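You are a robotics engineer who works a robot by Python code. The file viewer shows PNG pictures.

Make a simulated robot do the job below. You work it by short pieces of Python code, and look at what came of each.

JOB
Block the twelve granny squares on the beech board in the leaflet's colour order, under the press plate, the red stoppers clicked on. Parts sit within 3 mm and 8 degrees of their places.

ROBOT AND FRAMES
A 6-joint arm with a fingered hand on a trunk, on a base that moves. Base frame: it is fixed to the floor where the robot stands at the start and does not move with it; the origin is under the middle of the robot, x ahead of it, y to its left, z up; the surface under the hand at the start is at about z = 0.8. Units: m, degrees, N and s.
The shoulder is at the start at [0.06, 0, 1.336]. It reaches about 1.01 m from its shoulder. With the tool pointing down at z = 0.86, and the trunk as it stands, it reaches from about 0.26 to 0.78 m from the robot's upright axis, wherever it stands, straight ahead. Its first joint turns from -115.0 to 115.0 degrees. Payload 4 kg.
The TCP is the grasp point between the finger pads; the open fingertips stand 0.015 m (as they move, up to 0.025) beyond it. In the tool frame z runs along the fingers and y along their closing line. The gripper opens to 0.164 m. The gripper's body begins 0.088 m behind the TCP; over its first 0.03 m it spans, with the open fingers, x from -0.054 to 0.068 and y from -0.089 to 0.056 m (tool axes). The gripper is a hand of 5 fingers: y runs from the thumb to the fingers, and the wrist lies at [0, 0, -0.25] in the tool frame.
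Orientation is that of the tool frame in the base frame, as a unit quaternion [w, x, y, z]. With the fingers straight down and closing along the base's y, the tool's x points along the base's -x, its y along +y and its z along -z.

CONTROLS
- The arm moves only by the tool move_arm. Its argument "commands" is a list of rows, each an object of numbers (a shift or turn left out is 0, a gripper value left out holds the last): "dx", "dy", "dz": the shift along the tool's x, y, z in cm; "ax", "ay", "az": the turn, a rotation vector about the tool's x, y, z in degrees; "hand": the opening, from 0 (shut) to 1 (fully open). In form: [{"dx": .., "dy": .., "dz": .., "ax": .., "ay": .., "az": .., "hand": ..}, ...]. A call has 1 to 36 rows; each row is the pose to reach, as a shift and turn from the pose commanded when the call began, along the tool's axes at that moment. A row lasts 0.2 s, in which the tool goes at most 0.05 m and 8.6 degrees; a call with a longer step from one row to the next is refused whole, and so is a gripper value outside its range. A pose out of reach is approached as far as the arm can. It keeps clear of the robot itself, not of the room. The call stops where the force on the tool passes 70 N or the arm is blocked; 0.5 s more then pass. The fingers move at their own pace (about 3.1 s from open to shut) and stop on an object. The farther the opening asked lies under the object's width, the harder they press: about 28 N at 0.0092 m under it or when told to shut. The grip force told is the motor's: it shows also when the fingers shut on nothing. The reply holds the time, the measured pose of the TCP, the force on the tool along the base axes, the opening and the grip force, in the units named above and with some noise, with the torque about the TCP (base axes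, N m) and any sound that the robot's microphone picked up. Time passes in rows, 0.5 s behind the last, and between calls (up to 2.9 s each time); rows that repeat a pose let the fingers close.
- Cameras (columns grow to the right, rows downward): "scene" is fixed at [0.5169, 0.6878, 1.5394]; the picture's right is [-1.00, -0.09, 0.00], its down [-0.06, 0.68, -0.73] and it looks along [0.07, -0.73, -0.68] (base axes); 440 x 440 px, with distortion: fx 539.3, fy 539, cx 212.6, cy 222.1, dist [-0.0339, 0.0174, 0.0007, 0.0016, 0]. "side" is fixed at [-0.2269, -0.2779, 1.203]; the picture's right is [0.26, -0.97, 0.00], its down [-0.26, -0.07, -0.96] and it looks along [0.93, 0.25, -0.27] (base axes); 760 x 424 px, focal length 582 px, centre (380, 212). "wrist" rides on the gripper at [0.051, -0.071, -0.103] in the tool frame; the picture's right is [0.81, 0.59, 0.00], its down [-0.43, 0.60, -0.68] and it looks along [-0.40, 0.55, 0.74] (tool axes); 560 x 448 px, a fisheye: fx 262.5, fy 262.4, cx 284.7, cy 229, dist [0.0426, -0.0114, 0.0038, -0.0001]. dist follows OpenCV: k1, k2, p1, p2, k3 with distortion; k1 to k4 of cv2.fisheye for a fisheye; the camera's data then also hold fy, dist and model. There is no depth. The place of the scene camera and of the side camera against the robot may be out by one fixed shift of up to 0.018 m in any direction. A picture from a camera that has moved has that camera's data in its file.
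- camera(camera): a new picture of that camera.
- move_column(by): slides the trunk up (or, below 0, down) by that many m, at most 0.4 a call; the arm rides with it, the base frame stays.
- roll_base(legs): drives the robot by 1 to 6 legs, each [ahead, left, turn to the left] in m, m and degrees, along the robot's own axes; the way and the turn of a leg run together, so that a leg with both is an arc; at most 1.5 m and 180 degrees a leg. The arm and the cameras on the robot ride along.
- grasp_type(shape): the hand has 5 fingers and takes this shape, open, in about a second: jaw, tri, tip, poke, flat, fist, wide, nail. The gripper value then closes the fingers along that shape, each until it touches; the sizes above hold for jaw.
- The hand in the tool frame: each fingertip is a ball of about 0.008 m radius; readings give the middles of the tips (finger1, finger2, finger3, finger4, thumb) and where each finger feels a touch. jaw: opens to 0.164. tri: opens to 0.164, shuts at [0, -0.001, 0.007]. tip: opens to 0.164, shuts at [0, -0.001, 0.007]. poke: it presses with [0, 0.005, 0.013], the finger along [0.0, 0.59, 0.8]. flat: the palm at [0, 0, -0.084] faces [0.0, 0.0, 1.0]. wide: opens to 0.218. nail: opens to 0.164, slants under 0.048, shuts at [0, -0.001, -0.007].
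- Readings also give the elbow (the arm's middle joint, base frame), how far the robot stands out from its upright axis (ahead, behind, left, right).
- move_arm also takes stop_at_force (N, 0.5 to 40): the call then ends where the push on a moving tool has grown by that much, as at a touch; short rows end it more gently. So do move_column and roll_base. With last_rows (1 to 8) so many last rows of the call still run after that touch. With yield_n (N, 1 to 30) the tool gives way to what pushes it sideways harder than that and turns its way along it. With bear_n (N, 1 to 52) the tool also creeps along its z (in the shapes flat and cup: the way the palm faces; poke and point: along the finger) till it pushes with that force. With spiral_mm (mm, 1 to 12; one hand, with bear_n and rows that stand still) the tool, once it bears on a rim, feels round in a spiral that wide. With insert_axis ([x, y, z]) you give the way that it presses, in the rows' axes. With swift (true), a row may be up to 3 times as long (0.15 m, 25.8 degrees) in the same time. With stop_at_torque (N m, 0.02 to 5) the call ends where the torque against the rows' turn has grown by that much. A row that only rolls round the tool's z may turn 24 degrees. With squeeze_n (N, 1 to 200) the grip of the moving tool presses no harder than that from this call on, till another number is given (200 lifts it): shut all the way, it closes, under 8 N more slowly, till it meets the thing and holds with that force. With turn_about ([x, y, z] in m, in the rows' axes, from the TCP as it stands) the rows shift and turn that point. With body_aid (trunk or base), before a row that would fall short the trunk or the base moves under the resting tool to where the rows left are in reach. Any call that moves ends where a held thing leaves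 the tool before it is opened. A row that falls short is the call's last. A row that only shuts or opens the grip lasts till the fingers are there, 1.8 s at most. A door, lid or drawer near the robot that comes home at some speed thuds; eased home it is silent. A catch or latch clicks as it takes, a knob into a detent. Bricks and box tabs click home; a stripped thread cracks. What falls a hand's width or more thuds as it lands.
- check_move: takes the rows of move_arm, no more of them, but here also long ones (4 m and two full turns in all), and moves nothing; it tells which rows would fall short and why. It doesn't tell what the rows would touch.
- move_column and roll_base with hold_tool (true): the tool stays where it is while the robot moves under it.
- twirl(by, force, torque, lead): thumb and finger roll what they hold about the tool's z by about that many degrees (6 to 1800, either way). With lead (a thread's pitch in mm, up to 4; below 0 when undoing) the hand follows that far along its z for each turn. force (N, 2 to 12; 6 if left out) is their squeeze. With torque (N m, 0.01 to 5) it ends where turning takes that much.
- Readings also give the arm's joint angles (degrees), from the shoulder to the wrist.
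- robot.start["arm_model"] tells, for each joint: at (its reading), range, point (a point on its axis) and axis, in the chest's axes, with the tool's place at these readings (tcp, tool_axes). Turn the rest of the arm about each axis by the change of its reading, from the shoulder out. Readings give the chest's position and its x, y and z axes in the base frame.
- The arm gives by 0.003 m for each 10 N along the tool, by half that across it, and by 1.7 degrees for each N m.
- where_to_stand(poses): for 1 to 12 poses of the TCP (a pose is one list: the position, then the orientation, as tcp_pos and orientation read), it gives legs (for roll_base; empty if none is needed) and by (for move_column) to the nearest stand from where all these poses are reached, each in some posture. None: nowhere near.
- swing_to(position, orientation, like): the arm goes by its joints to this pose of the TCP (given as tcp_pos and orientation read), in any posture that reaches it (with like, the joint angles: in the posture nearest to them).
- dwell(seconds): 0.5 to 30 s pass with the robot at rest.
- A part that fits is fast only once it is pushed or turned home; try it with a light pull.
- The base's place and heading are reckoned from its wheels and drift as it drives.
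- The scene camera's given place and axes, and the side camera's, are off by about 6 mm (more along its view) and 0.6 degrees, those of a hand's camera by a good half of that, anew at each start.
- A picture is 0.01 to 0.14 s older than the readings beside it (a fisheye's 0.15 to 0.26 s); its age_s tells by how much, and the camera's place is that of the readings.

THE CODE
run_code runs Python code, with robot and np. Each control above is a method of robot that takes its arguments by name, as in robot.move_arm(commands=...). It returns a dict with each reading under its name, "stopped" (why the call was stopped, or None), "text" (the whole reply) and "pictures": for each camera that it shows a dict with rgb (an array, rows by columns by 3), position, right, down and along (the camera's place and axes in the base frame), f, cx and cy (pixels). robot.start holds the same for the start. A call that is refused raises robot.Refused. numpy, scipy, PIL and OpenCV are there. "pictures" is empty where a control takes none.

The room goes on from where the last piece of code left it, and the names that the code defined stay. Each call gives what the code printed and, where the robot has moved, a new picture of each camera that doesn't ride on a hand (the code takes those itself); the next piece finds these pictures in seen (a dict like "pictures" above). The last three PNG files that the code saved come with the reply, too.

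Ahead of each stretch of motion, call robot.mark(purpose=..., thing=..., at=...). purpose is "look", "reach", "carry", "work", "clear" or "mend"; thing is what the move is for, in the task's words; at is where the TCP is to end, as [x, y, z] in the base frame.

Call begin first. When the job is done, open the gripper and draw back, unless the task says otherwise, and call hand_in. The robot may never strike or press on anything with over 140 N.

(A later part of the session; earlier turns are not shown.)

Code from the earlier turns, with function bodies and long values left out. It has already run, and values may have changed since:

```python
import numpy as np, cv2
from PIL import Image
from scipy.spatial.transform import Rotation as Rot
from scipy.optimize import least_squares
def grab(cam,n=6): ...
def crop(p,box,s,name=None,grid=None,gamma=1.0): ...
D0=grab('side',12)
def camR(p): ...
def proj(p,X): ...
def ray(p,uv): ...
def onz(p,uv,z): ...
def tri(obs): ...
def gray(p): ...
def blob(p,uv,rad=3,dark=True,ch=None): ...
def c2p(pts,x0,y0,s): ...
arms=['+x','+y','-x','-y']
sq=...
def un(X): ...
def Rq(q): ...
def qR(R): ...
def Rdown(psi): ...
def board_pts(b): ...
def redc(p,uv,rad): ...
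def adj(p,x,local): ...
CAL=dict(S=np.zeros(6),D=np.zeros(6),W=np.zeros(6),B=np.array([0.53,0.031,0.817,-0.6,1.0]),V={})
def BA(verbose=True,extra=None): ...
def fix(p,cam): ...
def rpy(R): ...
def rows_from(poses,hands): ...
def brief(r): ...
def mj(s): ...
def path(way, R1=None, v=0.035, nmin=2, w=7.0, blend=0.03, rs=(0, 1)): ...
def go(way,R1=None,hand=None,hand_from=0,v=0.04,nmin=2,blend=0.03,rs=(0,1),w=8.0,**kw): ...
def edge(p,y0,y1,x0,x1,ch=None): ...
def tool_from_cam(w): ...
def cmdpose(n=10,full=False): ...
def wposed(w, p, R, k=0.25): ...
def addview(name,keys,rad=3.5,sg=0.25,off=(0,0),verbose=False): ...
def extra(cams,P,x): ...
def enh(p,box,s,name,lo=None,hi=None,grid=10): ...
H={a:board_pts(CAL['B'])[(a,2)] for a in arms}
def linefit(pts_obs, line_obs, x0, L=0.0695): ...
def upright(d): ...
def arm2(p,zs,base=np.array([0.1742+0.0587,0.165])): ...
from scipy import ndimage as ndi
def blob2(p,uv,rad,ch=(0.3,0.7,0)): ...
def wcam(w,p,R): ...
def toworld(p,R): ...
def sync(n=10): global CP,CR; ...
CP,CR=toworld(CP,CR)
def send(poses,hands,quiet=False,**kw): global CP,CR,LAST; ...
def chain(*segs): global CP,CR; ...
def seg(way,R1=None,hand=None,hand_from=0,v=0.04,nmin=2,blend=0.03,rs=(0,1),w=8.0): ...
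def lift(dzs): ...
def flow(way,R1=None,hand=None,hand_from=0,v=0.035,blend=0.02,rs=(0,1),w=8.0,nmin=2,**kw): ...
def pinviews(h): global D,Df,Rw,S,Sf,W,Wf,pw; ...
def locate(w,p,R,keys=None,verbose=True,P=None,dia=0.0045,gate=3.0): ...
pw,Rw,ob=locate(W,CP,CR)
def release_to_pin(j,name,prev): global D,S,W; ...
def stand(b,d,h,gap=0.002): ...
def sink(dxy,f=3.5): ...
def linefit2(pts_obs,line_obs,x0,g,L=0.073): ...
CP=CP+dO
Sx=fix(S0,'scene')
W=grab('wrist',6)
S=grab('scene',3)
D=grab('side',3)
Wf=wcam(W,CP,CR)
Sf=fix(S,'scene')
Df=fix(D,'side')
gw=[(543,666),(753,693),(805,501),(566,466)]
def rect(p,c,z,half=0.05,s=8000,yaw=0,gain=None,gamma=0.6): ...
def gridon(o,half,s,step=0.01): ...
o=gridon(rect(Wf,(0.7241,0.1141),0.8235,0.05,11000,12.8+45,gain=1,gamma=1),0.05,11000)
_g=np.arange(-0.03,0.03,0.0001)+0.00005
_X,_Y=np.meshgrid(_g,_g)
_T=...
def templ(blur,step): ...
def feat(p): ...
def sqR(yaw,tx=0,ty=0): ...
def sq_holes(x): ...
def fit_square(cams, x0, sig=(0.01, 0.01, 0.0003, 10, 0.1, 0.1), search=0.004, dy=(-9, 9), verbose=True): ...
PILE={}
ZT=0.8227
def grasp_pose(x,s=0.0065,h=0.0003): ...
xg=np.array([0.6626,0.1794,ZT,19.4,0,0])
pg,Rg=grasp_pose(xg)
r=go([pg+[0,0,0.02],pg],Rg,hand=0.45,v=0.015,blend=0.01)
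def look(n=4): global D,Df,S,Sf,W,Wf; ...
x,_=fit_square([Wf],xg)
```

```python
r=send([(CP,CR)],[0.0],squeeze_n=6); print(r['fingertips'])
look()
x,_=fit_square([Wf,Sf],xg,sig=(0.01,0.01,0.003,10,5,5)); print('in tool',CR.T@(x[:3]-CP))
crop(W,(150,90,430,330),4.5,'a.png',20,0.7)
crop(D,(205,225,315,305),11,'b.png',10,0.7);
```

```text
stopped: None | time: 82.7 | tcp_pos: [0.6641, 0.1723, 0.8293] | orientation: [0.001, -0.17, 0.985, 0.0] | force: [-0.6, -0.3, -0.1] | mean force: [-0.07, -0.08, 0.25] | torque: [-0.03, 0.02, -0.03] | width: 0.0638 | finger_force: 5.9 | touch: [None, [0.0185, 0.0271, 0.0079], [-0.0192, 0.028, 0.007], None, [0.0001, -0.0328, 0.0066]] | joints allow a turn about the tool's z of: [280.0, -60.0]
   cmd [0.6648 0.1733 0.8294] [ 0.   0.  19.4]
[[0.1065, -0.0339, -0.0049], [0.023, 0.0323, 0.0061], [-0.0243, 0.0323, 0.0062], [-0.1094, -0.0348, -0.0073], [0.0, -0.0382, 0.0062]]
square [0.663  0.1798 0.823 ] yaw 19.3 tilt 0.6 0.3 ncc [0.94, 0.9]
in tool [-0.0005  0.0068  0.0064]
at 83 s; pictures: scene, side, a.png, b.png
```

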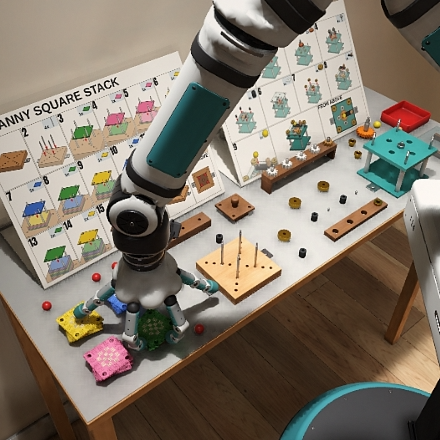

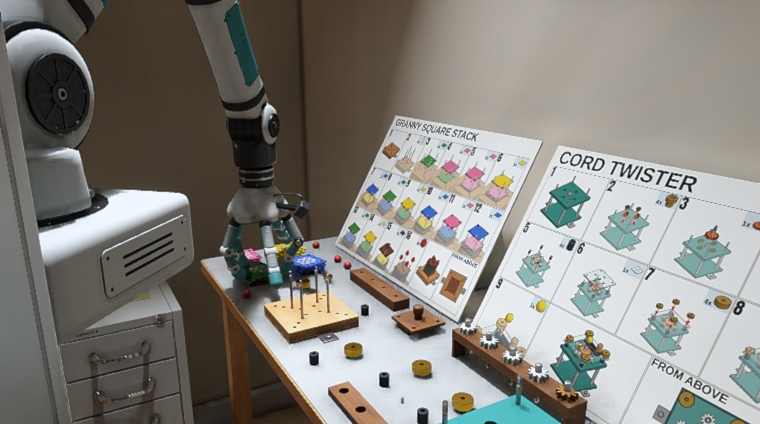

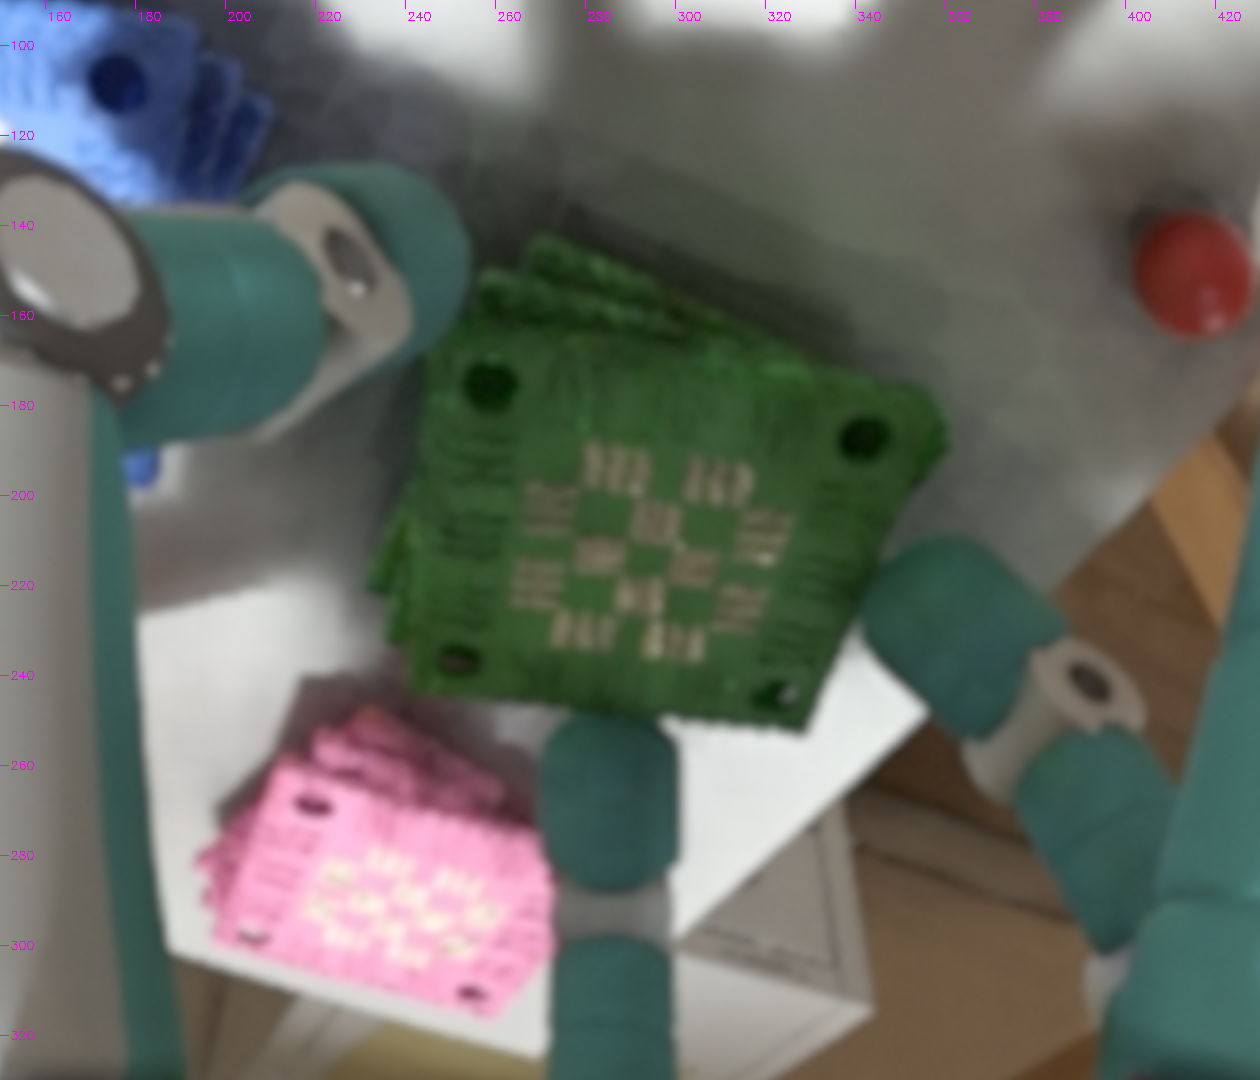

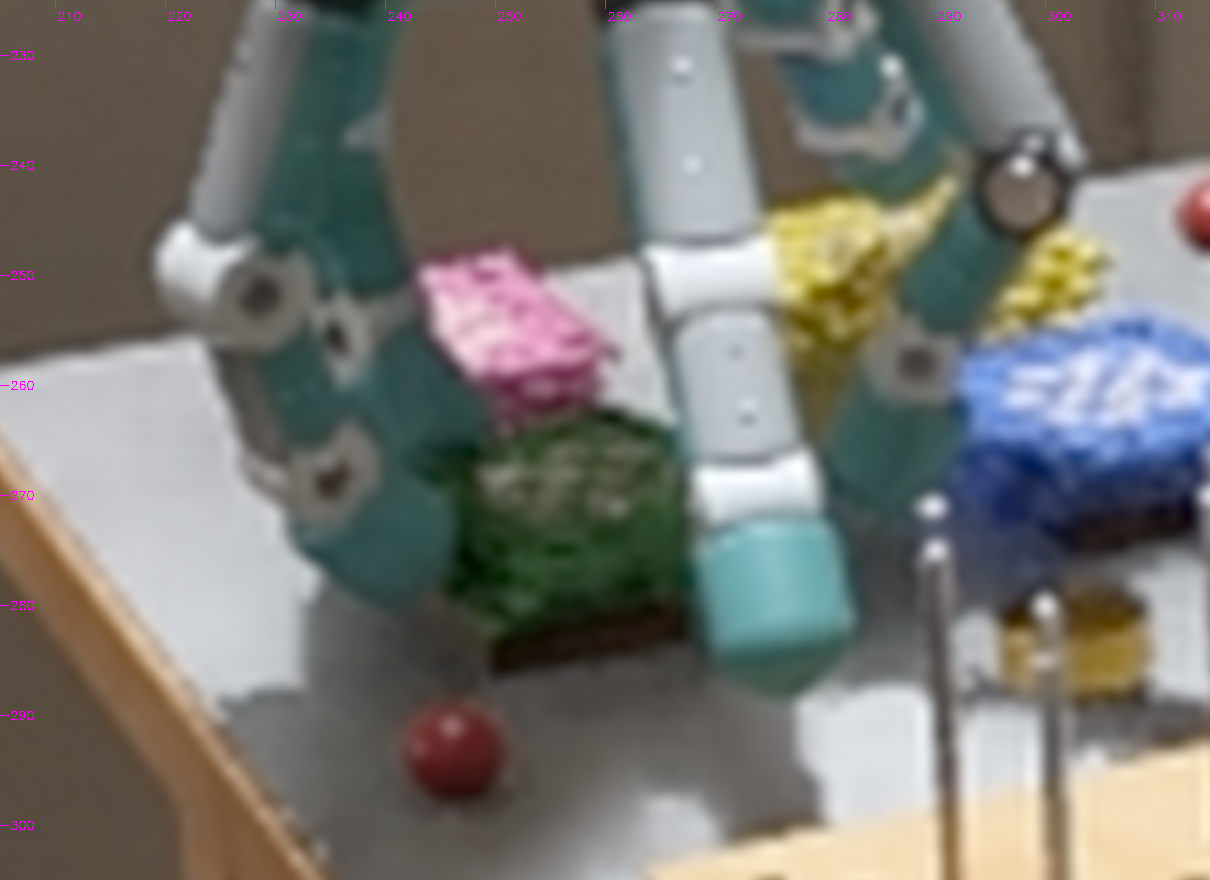

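```python
BC=np.array([CAL['B'][0],CAL['B'][1]]); BY=CAL['B'][3]; ZB=CAL['B'][2]
robot.mark(purpose='carry',thing='first green granny square onto the pins',at=[float(BC[0]),float(BC[1]-0.0068),0.835])
tin=CR.T@(x[:3]-CP)
r=go([CP+[0,0,0.03]],v=0.012); print(r['fingertips'])
look()
x0=np.r_[CP+CR@tin,rpy(CR)[2],0,0]
x,_=fit_square([Wf],x0,sig=(0.01,0.01,0.003,10,5,5)); print('in tool',CR.T@(x[:3]-CP))
crop(W,(150,90,430,330),4.5,'a.png',20,0.7)
crop(D,(205,215,315,305),11,'b.png',10,0.7);
```

```text
stopped: None | time: 83.9 | tcp_pos: [0.6634, 0.1736, 0.859] | orientation: [0.001, -0.17, 0.985, 0.0] | force: [-0.3, -0.6, 0.2] | torque: [-0.01, 0.01, 0.0] | width: 0.0568 | finger_force: 6.3 | touch: [None, [0.0163, 0.0255, 0.0068], [-0.0174, 0.0264, 0.0104], None, [0.0001, -0.0366, 0.0141]] | joints allow a turn about the tool's z of: [280.0, -60.0]
   cmd [0.6648 0.1733 0.8594] [ 0.   0.  19.4]
[[0.0898, -0.0281, 0.0042], [0.0209, 0.0285, 0.006], [-0.0216, 0.0284, 0.0054], [-0.0998, -0.0329, -0.0007], [0.0001, -0.0331, 0.0054]]
square [0.6645 0.1756 0.8503] yaw 18.8 tilt 3.5 7.4 ncc [0.95]
in tool [-0.0006  0.0023  0.0091]
at 84 s; pictures: scene, side, a.png, b.png
```

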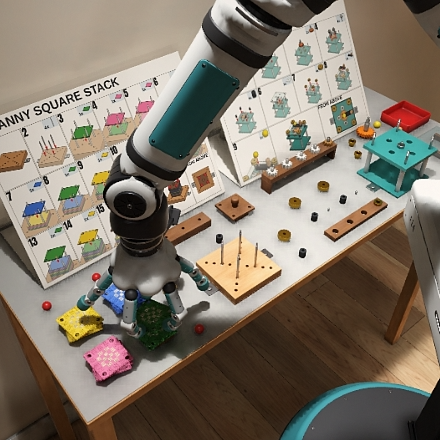

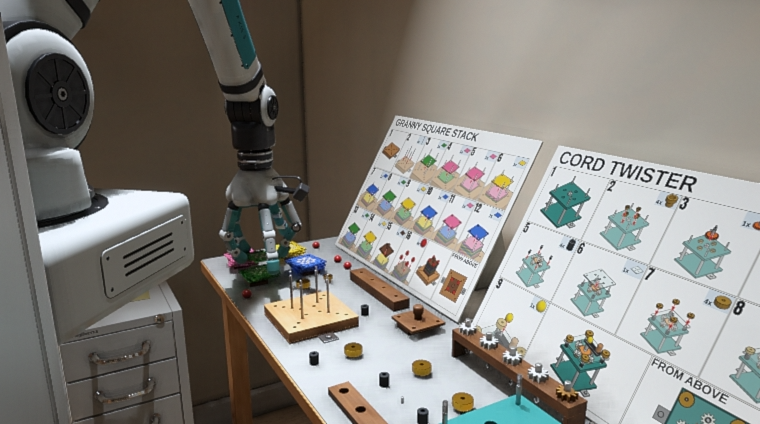

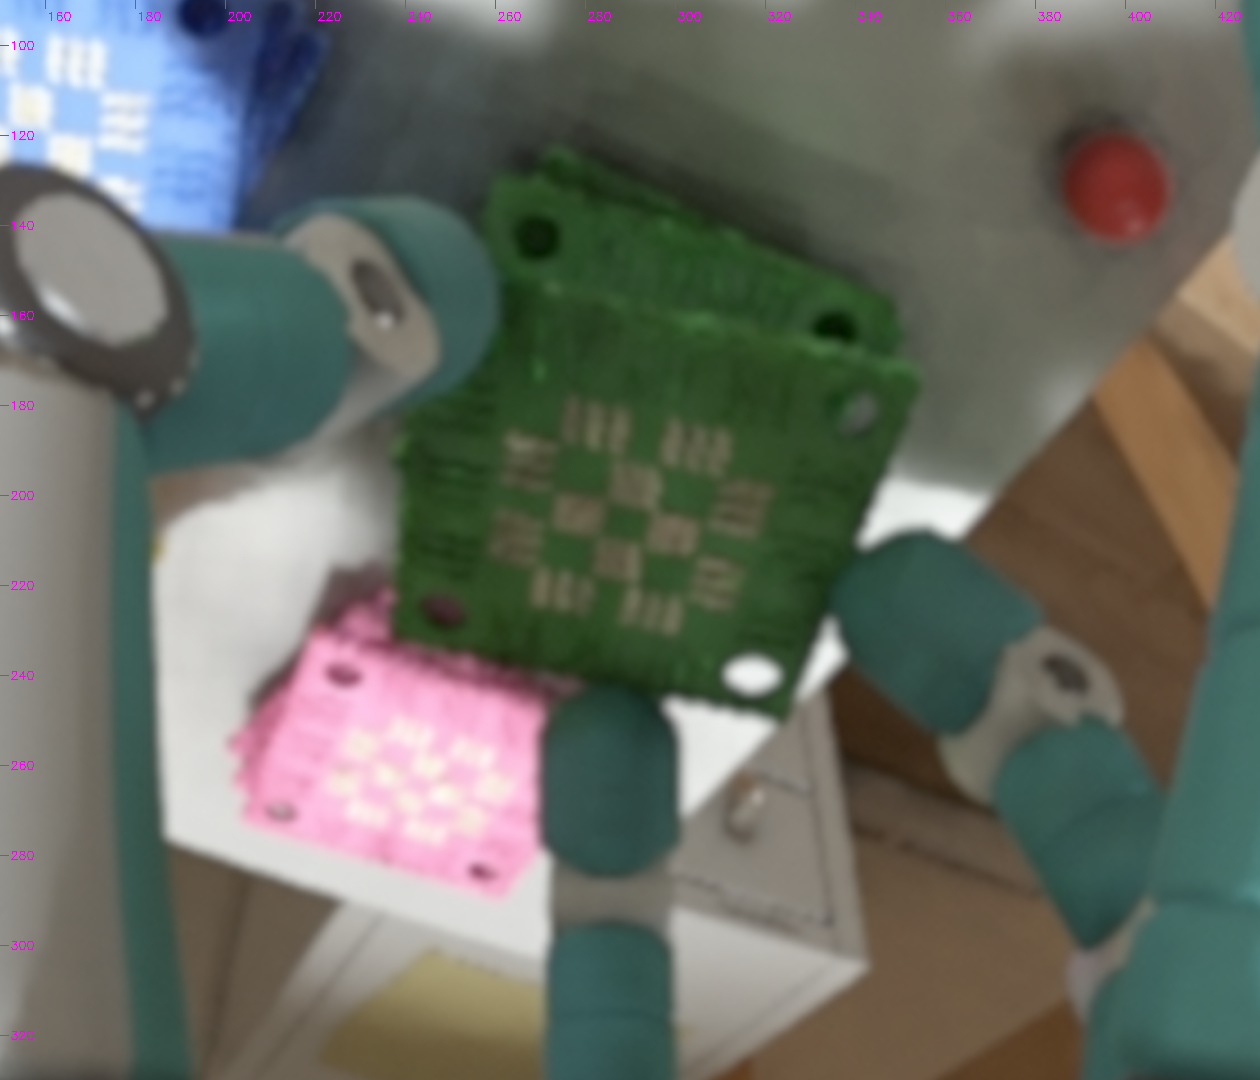

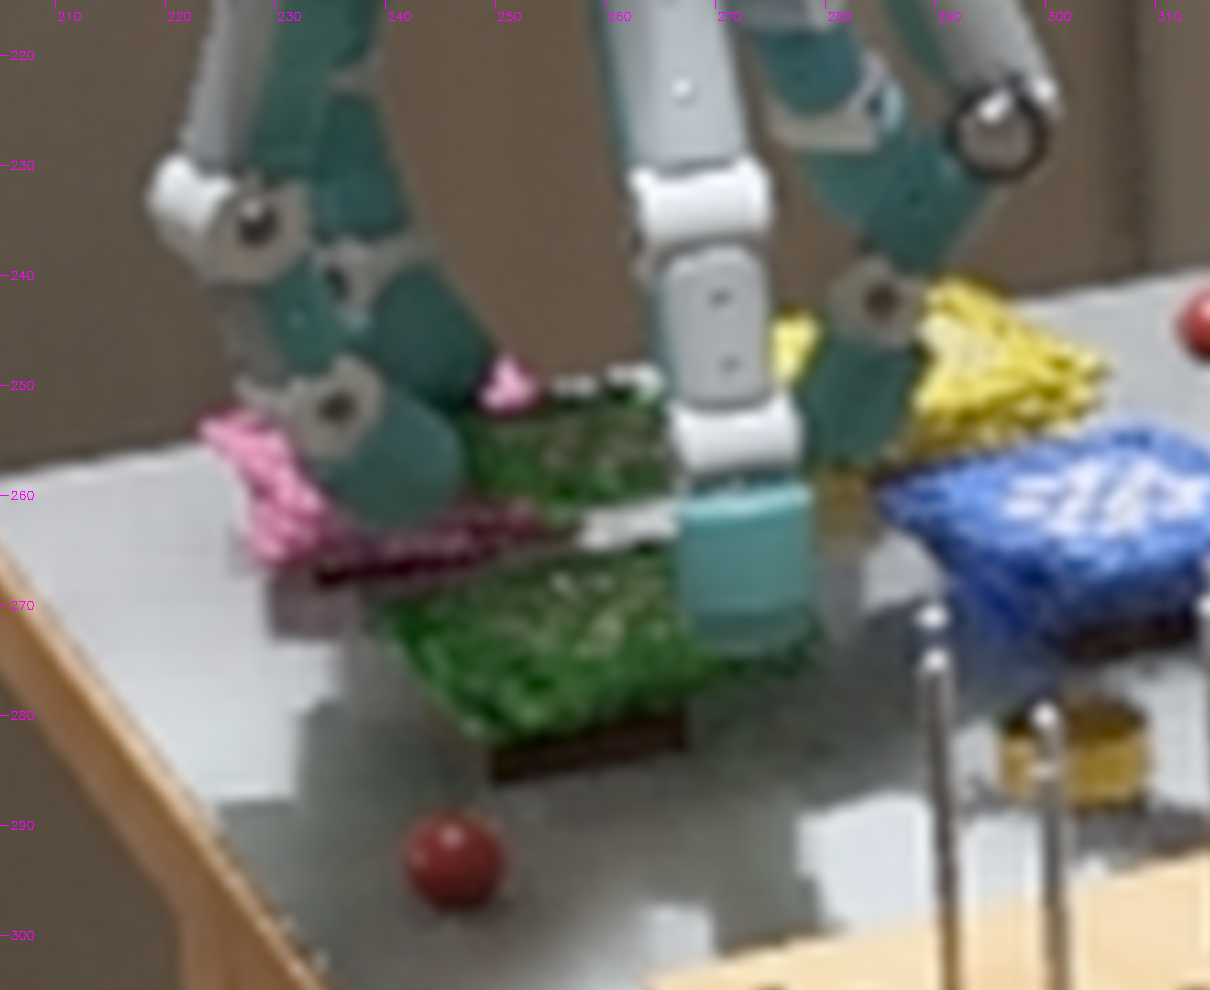

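```python
robot.mark(purpose='mend',thing='first green granny square: set back and grip anew',at=[0.663,0.177,0.837])
p1=CP+[-0.0015,0.0035,-0.0225]
ps=path([p1],None,v=0.012); hs=[None]*len(ps)
ps+=[(p1,CR)]; hs+=[0.45]
r=send(ps,hs); print(r['fingertips'])
look()
x,_=fit_square([Wf,Sf],xg,sig=(0.01,0.01,0.003,10,5,5),search=0.006); print('in tool',CR.T@(x[:3]-CP))
crop(W,(150,90,430,330),4.5,'a.png',20,0.7)
crop(D,(205,215,315,305),11,'b.png',10,0.7);
```

```text
stopped: None | time: 86.0 | tcp_pos: [0.6623, 0.1786, 0.8369] | orientation: [0.0, -0.169, 0.986, 0.0] | force: [-0.8, 0.0, 0.4] | torque: [-0.02, -0.01, 0.01] | width: 0.0739 | finger_force: 0.1 | joints allow a turn about the tool's z of: [280.0, -60.0]
   cmd [0.6633 0.1768 0.8369] [ 0.   0.  19.4]
[[0.1122, -0.0359, -0.0116], [0.0254, 0.0365, 0.0069], [-0.0271, 0.0356, 0.006], [-0.1128, -0.0365, -0.0109], [0.0001, -0.0438, 0.0063]]
square [0.662  0.1799 0.8228] yaw 17.9 tilt 0.4 -0.2 ncc [0.96, 0.87]
in tool [0.0001 0.0034 0.0141]
at 86 s; pictures: scene, side, a.png, b.png
```

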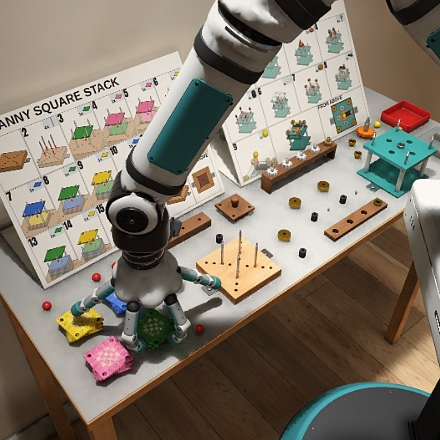

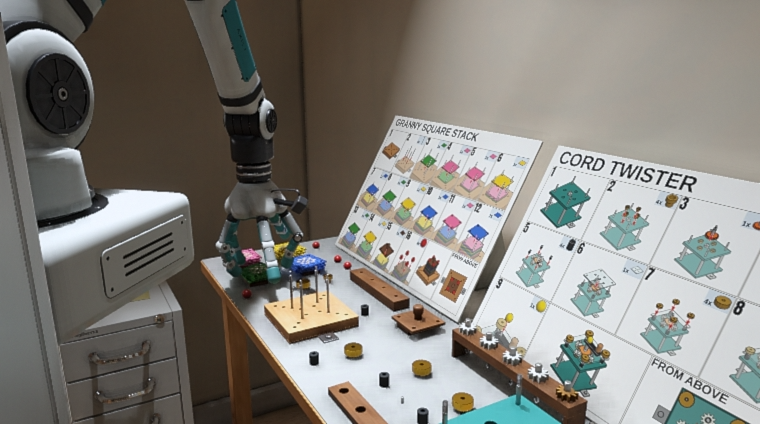

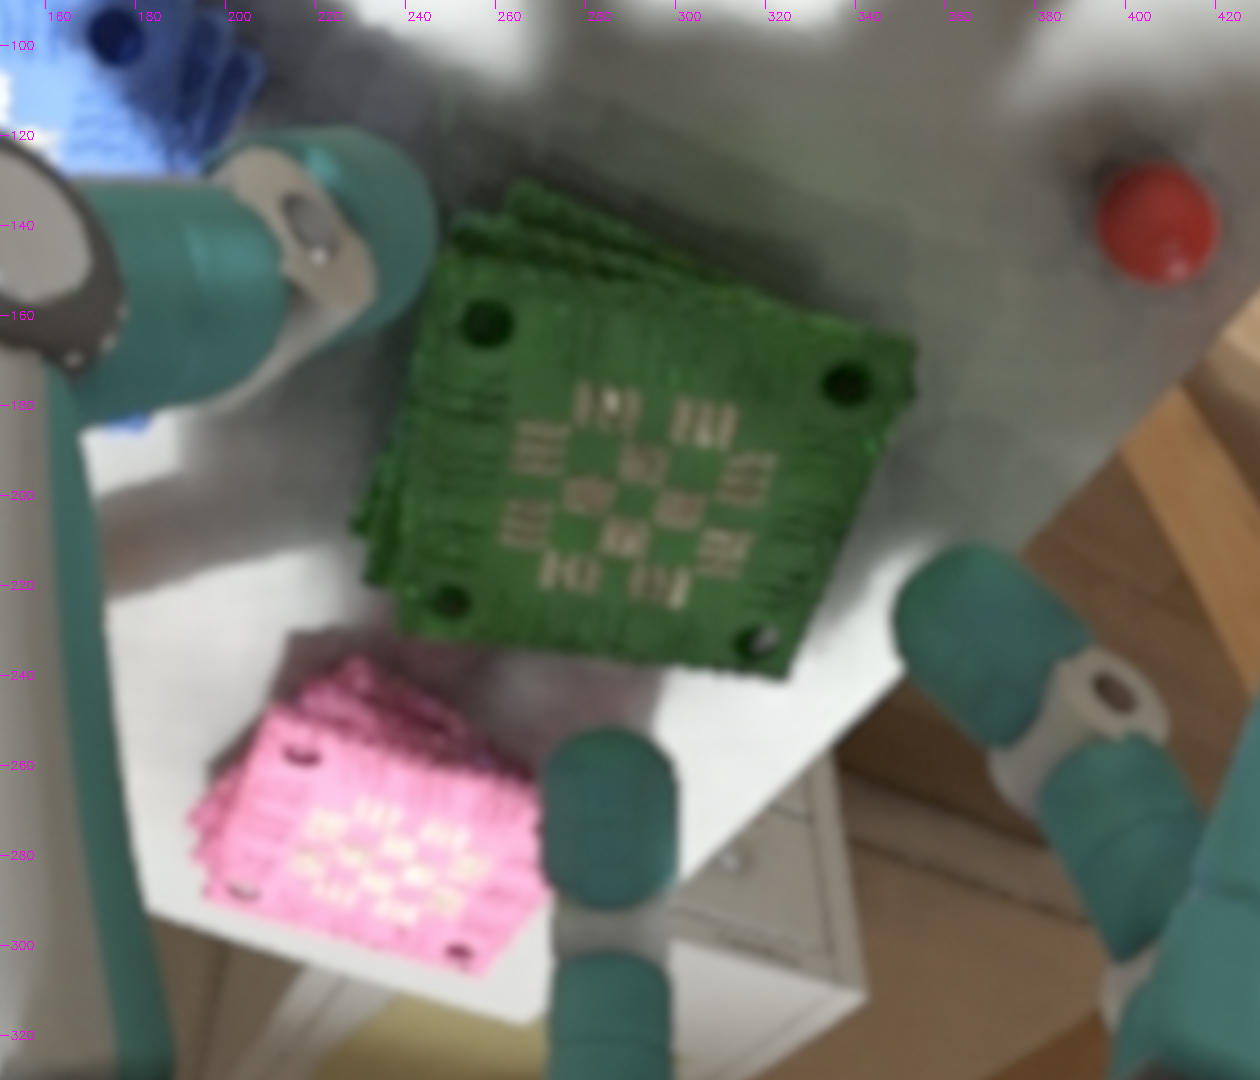

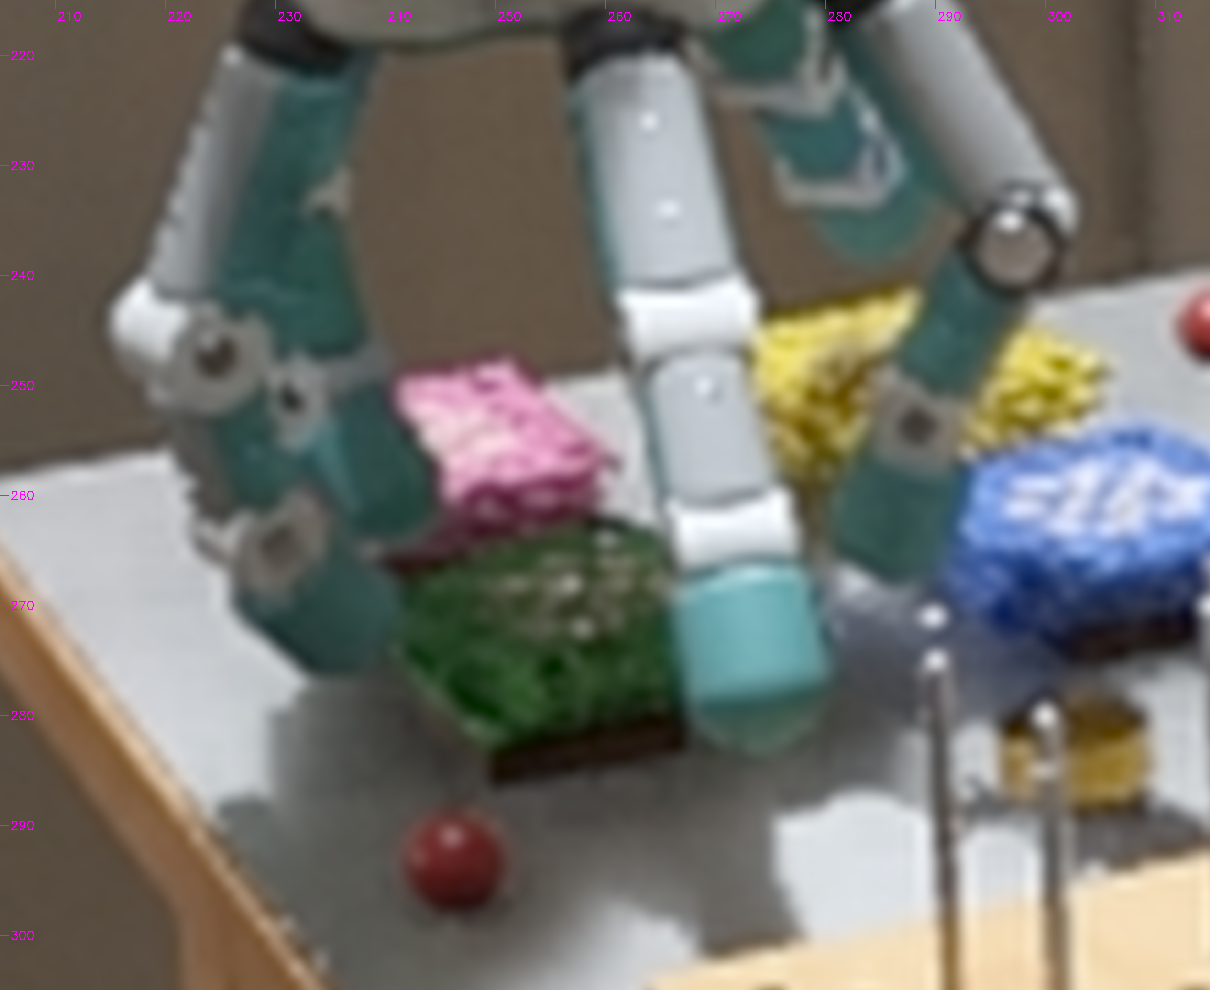

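```python
xg=np.array([x[0],x[1],ZT,x[3],0,0])
pg,Rg=grasp_pose(xg,s=0.0068,h=-0.002)
robot.mark(purpose='reach',thing='first green granny square',at=[float(v) for v in pg])
ps=path([[pg[0],pg[1],CP[2]-0.001],pg],Rg,v=0.006,blend=0.003); hs=[None]*len(ps)
ps+=[(pg,Rg),(pg,Rg)]; hs+=[None,0.381]
r=send(ps,hs,squeeze_n=200); print(r['fingertips'])
look()
x,_=fit_square([Wf,Sf],xg,sig=(0.01,0.01,0.003,10,5,5)); print('in tool',CR.T@(x[:3]-CP))
crop(W,(150,90,430,330),4.5,'a.png',20,0.7)
crop(D,(205,215,315,305),11,'b.png',10,0.7);
```

```text
stopped: None | time: 88.0 | tcp_pos: [0.6633, 0.1739, 0.8268] | orientation: [-0.001, -0.156, 0.988, 0.0] | force: [1.3, 0.1, -0.6] | mean force: [0.07, 0.09, -0.11] | torque: [-0.02, -0.03, 0.0] | width: 0.064 | finger_force: 5.2 | touch: [None, [0.0192, 0.0267, 0.0059], [-0.0194, 0.027, 0.0061], None, [-0.0007, -0.0334, 0.0058]] | joints allow a turn about the tool's z of: [280.0, -60.0]
   cmd [0.6641 0.1734 0.8271] [ 0.      0.     17.8836]
[[0.1035, -0.0337, -0.0042], [0.0233, 0.0308, 0.0055], [-0.0225, 0.0318, 0.0055], [-0.1044, -0.0338, -0.0038], [0.0004, -0.0395, 0.0061]]
square [0.6634 0.1802 0.824 ] yaw 18.8 tilt 0.7 0.1 ncc [0.96, 0.86]
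in tool [-0.0015  0.0067  0.0031]
at 88 s; pictures: scene, side, a.png, b.png
```

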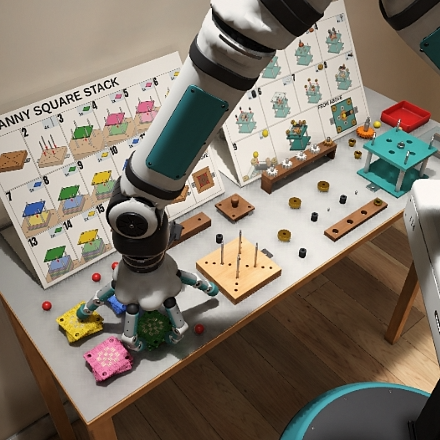

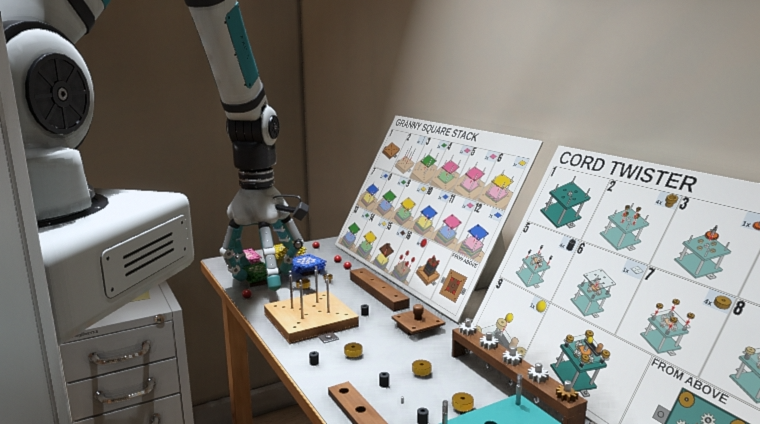

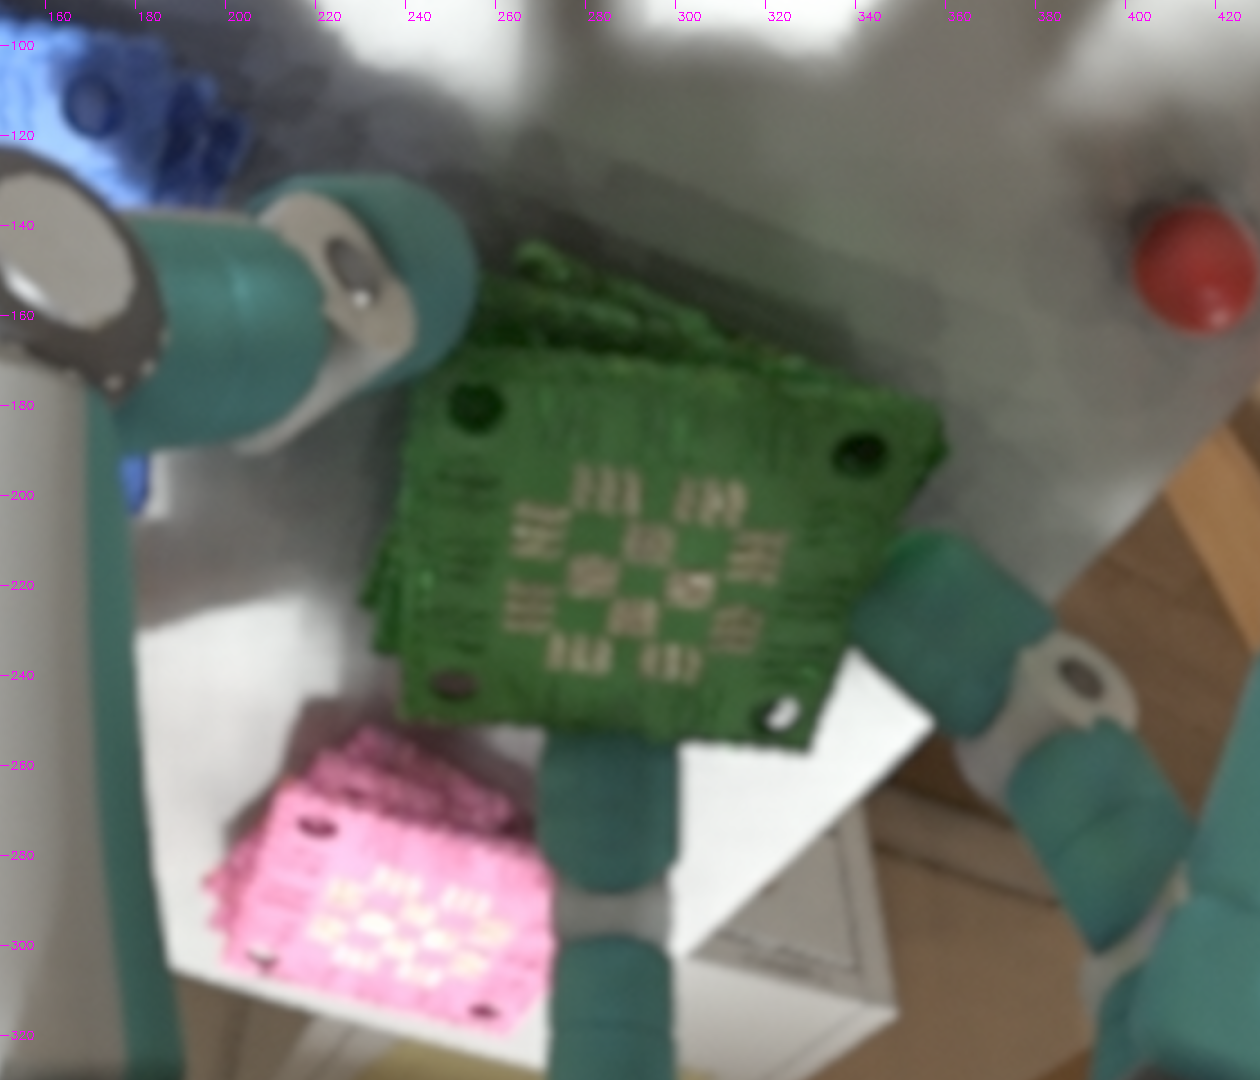

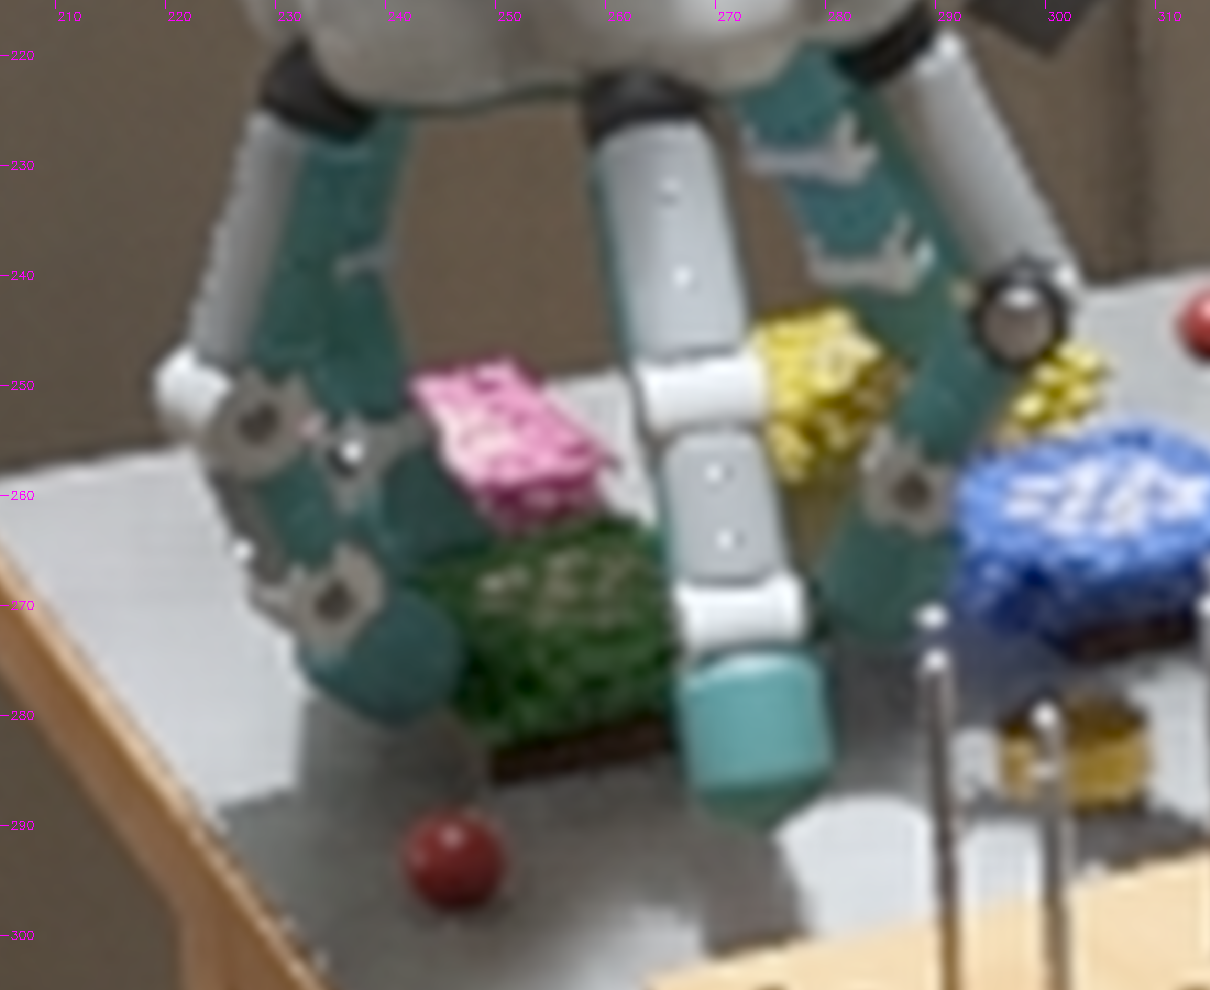

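```python
robot.mark(purpose='carry',thing='first green granny square onto the pins',at=[float(BC[0]),float(BC[1]-0.0068),0.835])
tin=CR.T@(x[:3]-CP)
r=go([CP+[0,0,0.035]],v=0.014); print(r['fingertips'])
look()
x0=np.r_[CP+CR@tin,rpy(CR)[2],0,0]
x,_=fit_square([Wf],x0,sig=(0.01,0.01,0.003,10,5,5)); print('in tool',CR.T@(x[:3]-CP))
crop(W,(150,90,430,330),4.5,'a.png',20,0.7)
crop(D,(205,215,315,305),11,'b.png',10,0.7);
```

```text
stopped: None | time: 89.3 | tcp_pos: [0.6639, 0.1735, 0.8602] | orientation: [-0.001, -0.156, 0.988, 0.0] | force: [0.2, 0.3, 0.1] | torque: [0.04, -0.02, -0.01] | width: 0.0645 | finger_force: 6.0 | touch: [None, [0.0188, 0.027, 0.0058], [-0.0195, 0.0269, 0.006], None, [-0.0008, -0.0331, 0.0057]] | joints allow a turn about the tool's z of: [280.0, -60.0]
   cmd [0.6641 0.1734 0.8621] [ 0.      0.     17.8836]
[[0.0925, -0.0302, 0.003], [0.0229, 0.0319, 0.0066], [-0.0245, 0.0318, 0.0067], [-0.0997, -0.0322, -0.0008], [0.0004, -0.0395, 0.0061]]
square [0.6631 0.1793 0.8591] yaw 18.2 tilt 0.7 0.1 ncc [0.95]
in tool [-0.0008  0.0059  0.003 ]
at 89 s; pictures: scene, side, a.png, b.png
```

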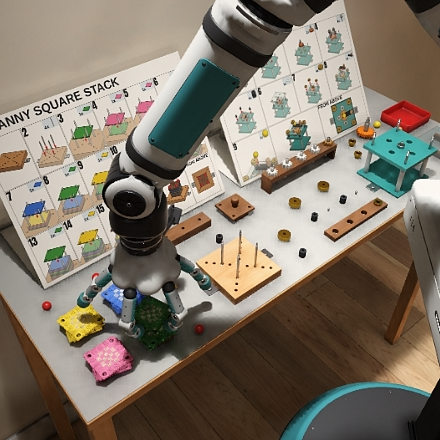

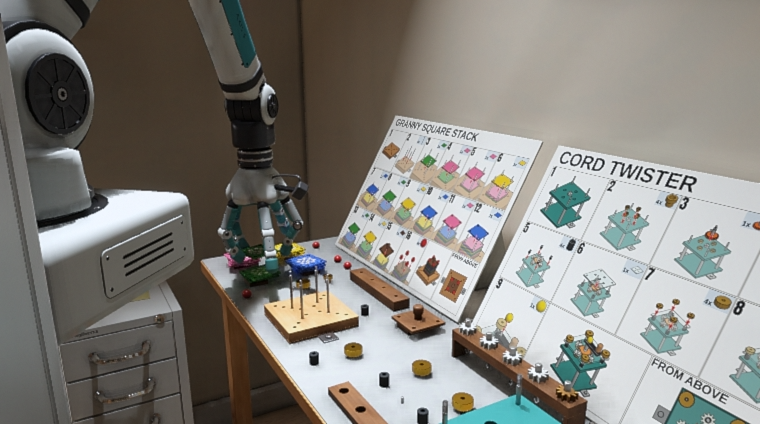

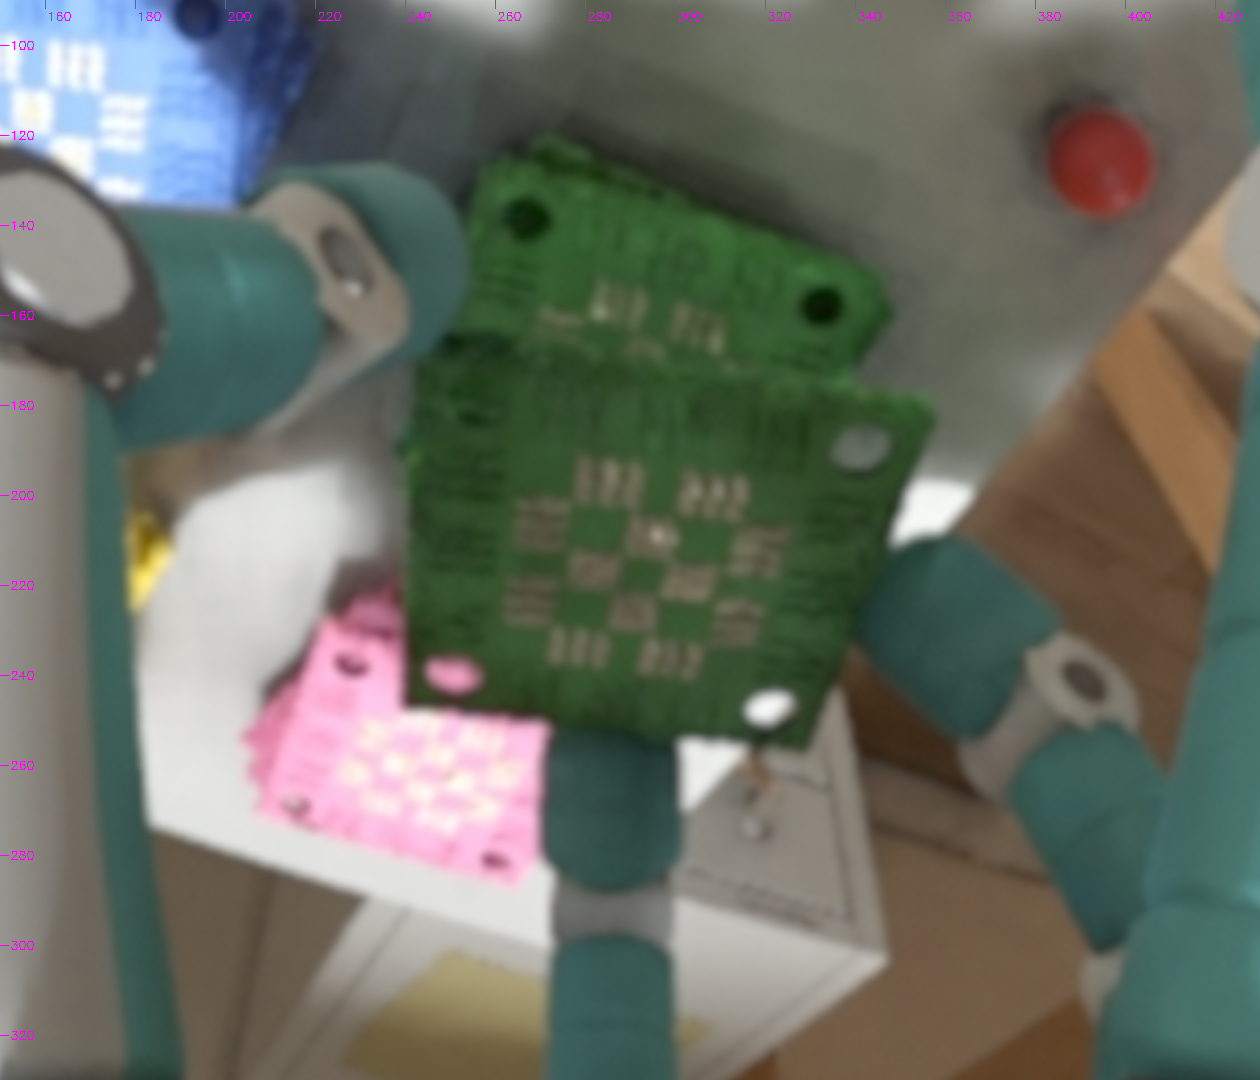

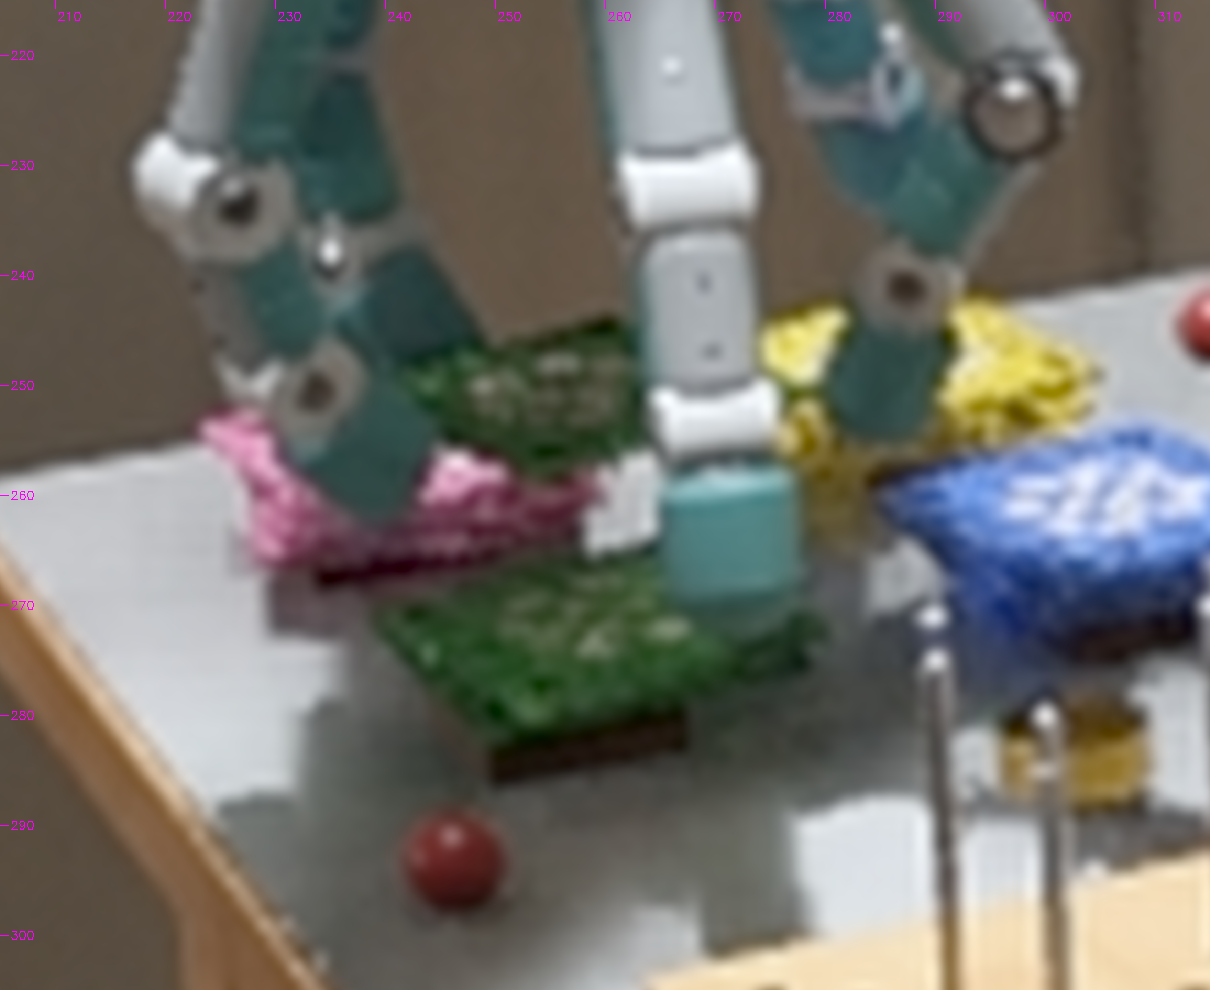

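```python
def place_pose(tin,dyaw,ztop):
    R=Rdown(BY-dyaw); return np.array([*BC,ztop])-R@tin,R
tin=CR.T@(x[:3]-CP); dyaw=x[3]-rpy(CR)[2]
p1,R1=place_pose(tin,dyaw,0.890)
r=go([[*CP[:2],0.895],[0.60,0.10,0.912],[*p1[:2],0.912],p1],R1,v=0.04,blend=0.02); print(r['fingertips'])
def hover_look(show=True):
    global x,pw,Rw,Wf
    look(5)
    pw,Rw,ob=locate(W,CP,CR,keys=[(a,i) for a in arms for i in (0,1,3)]); Wf=wcam(W,pw,Rw)
    x0=np.r_[pw+Rw@tin,rpy(Rw)[2]+dyaw,0,0]
    x,sc=fit_square([Wf],x0,sig=(0.01,0.01,0.002,10,3,3),search=0.003); print('in tool',Rw.T@(x[:3]-pw),'off centre mm',(x[:2]-BC)*1000,'yaw off %.2f'%(x[3]-BY))
    if show:
        box=(190,70,400,290); o=crop(W,box,5,None,20,0.7)
        for X in list(sq_holes(x)):
            q=(proj(Wf,X)[0]-box[:2])*5; cv2.drawMarker(o,(int(q[0]),int(q[1])),(255,255,0),0,10,1)
        for a in arms:
            for z in (0,0.0604):
                q=(proj(Wf,H[a]+[0,0,z])[0]-box[:2])*5; cv2.drawMarker(o,(int(q[0]),int(q[1])),(255,0,0),1,8,1)
        Image.fromarray(o).save('a.png')
        crop(D,(260,235,360,335),10,'b.png',10,0.7); crop(S,(190,200,285,295),10,'c.png',10,0.7)
hover_look()
x2,_=fit_square([Wf,Sf],x,sig=(0.01,0.01,0.004,10,5,5),search=0)
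```

```text
stopped: None | time: 91.6 | tcp_pos: [0.5308, 0.0254, 0.8927] | orientation: [0.0, 0.011, 1.0, -0.001] | force: [0.2, -0.5, -0.6] | torque: [0.0, 0.02, 0.03] | width: 0.0639 | finger_force: 3.8 | touch: [None, [0.0178, 0.0268, 0.0065], [-0.0191, 0.0278, 0.0057], None, [-0.0016, -0.0334, 0.0065]] | joints allow a turn about the tool's z of: [280.0, -60.0]
   cmd [0.5314 0.0252 0.893 ] [ 0.     0.    -1.434]
[[0.0957, -0.0301, 0.0025], [0.0233, 0.0314, 0.0069], [-0.0233, 0.0322, 0.0071], [-0.0952, -0.031, 0.0018], [0.0004, -0.0395, 0.0061]]
locate n 4 dp mm [-0.2679 -1.0617 -0.6952] rot [-0.0074 -0.0372  0.1864] rms px 0.20536744547031374
square [0.5324 0.03   0.8892] yaw 0.7 tilt 0.3 0.4 ncc [0.94]
in tool [-0.0012  0.0059  0.0031] off centre mm [ 0.0467 -1.0661] yaw off 1.82
square [0.5324 0.03   0.8893] yaw 0.6 tilt 0.2 0.3 ncc [0.94, 0.89]
at 92 s; pictures: scene, side, a.png, b.png, c.png
```

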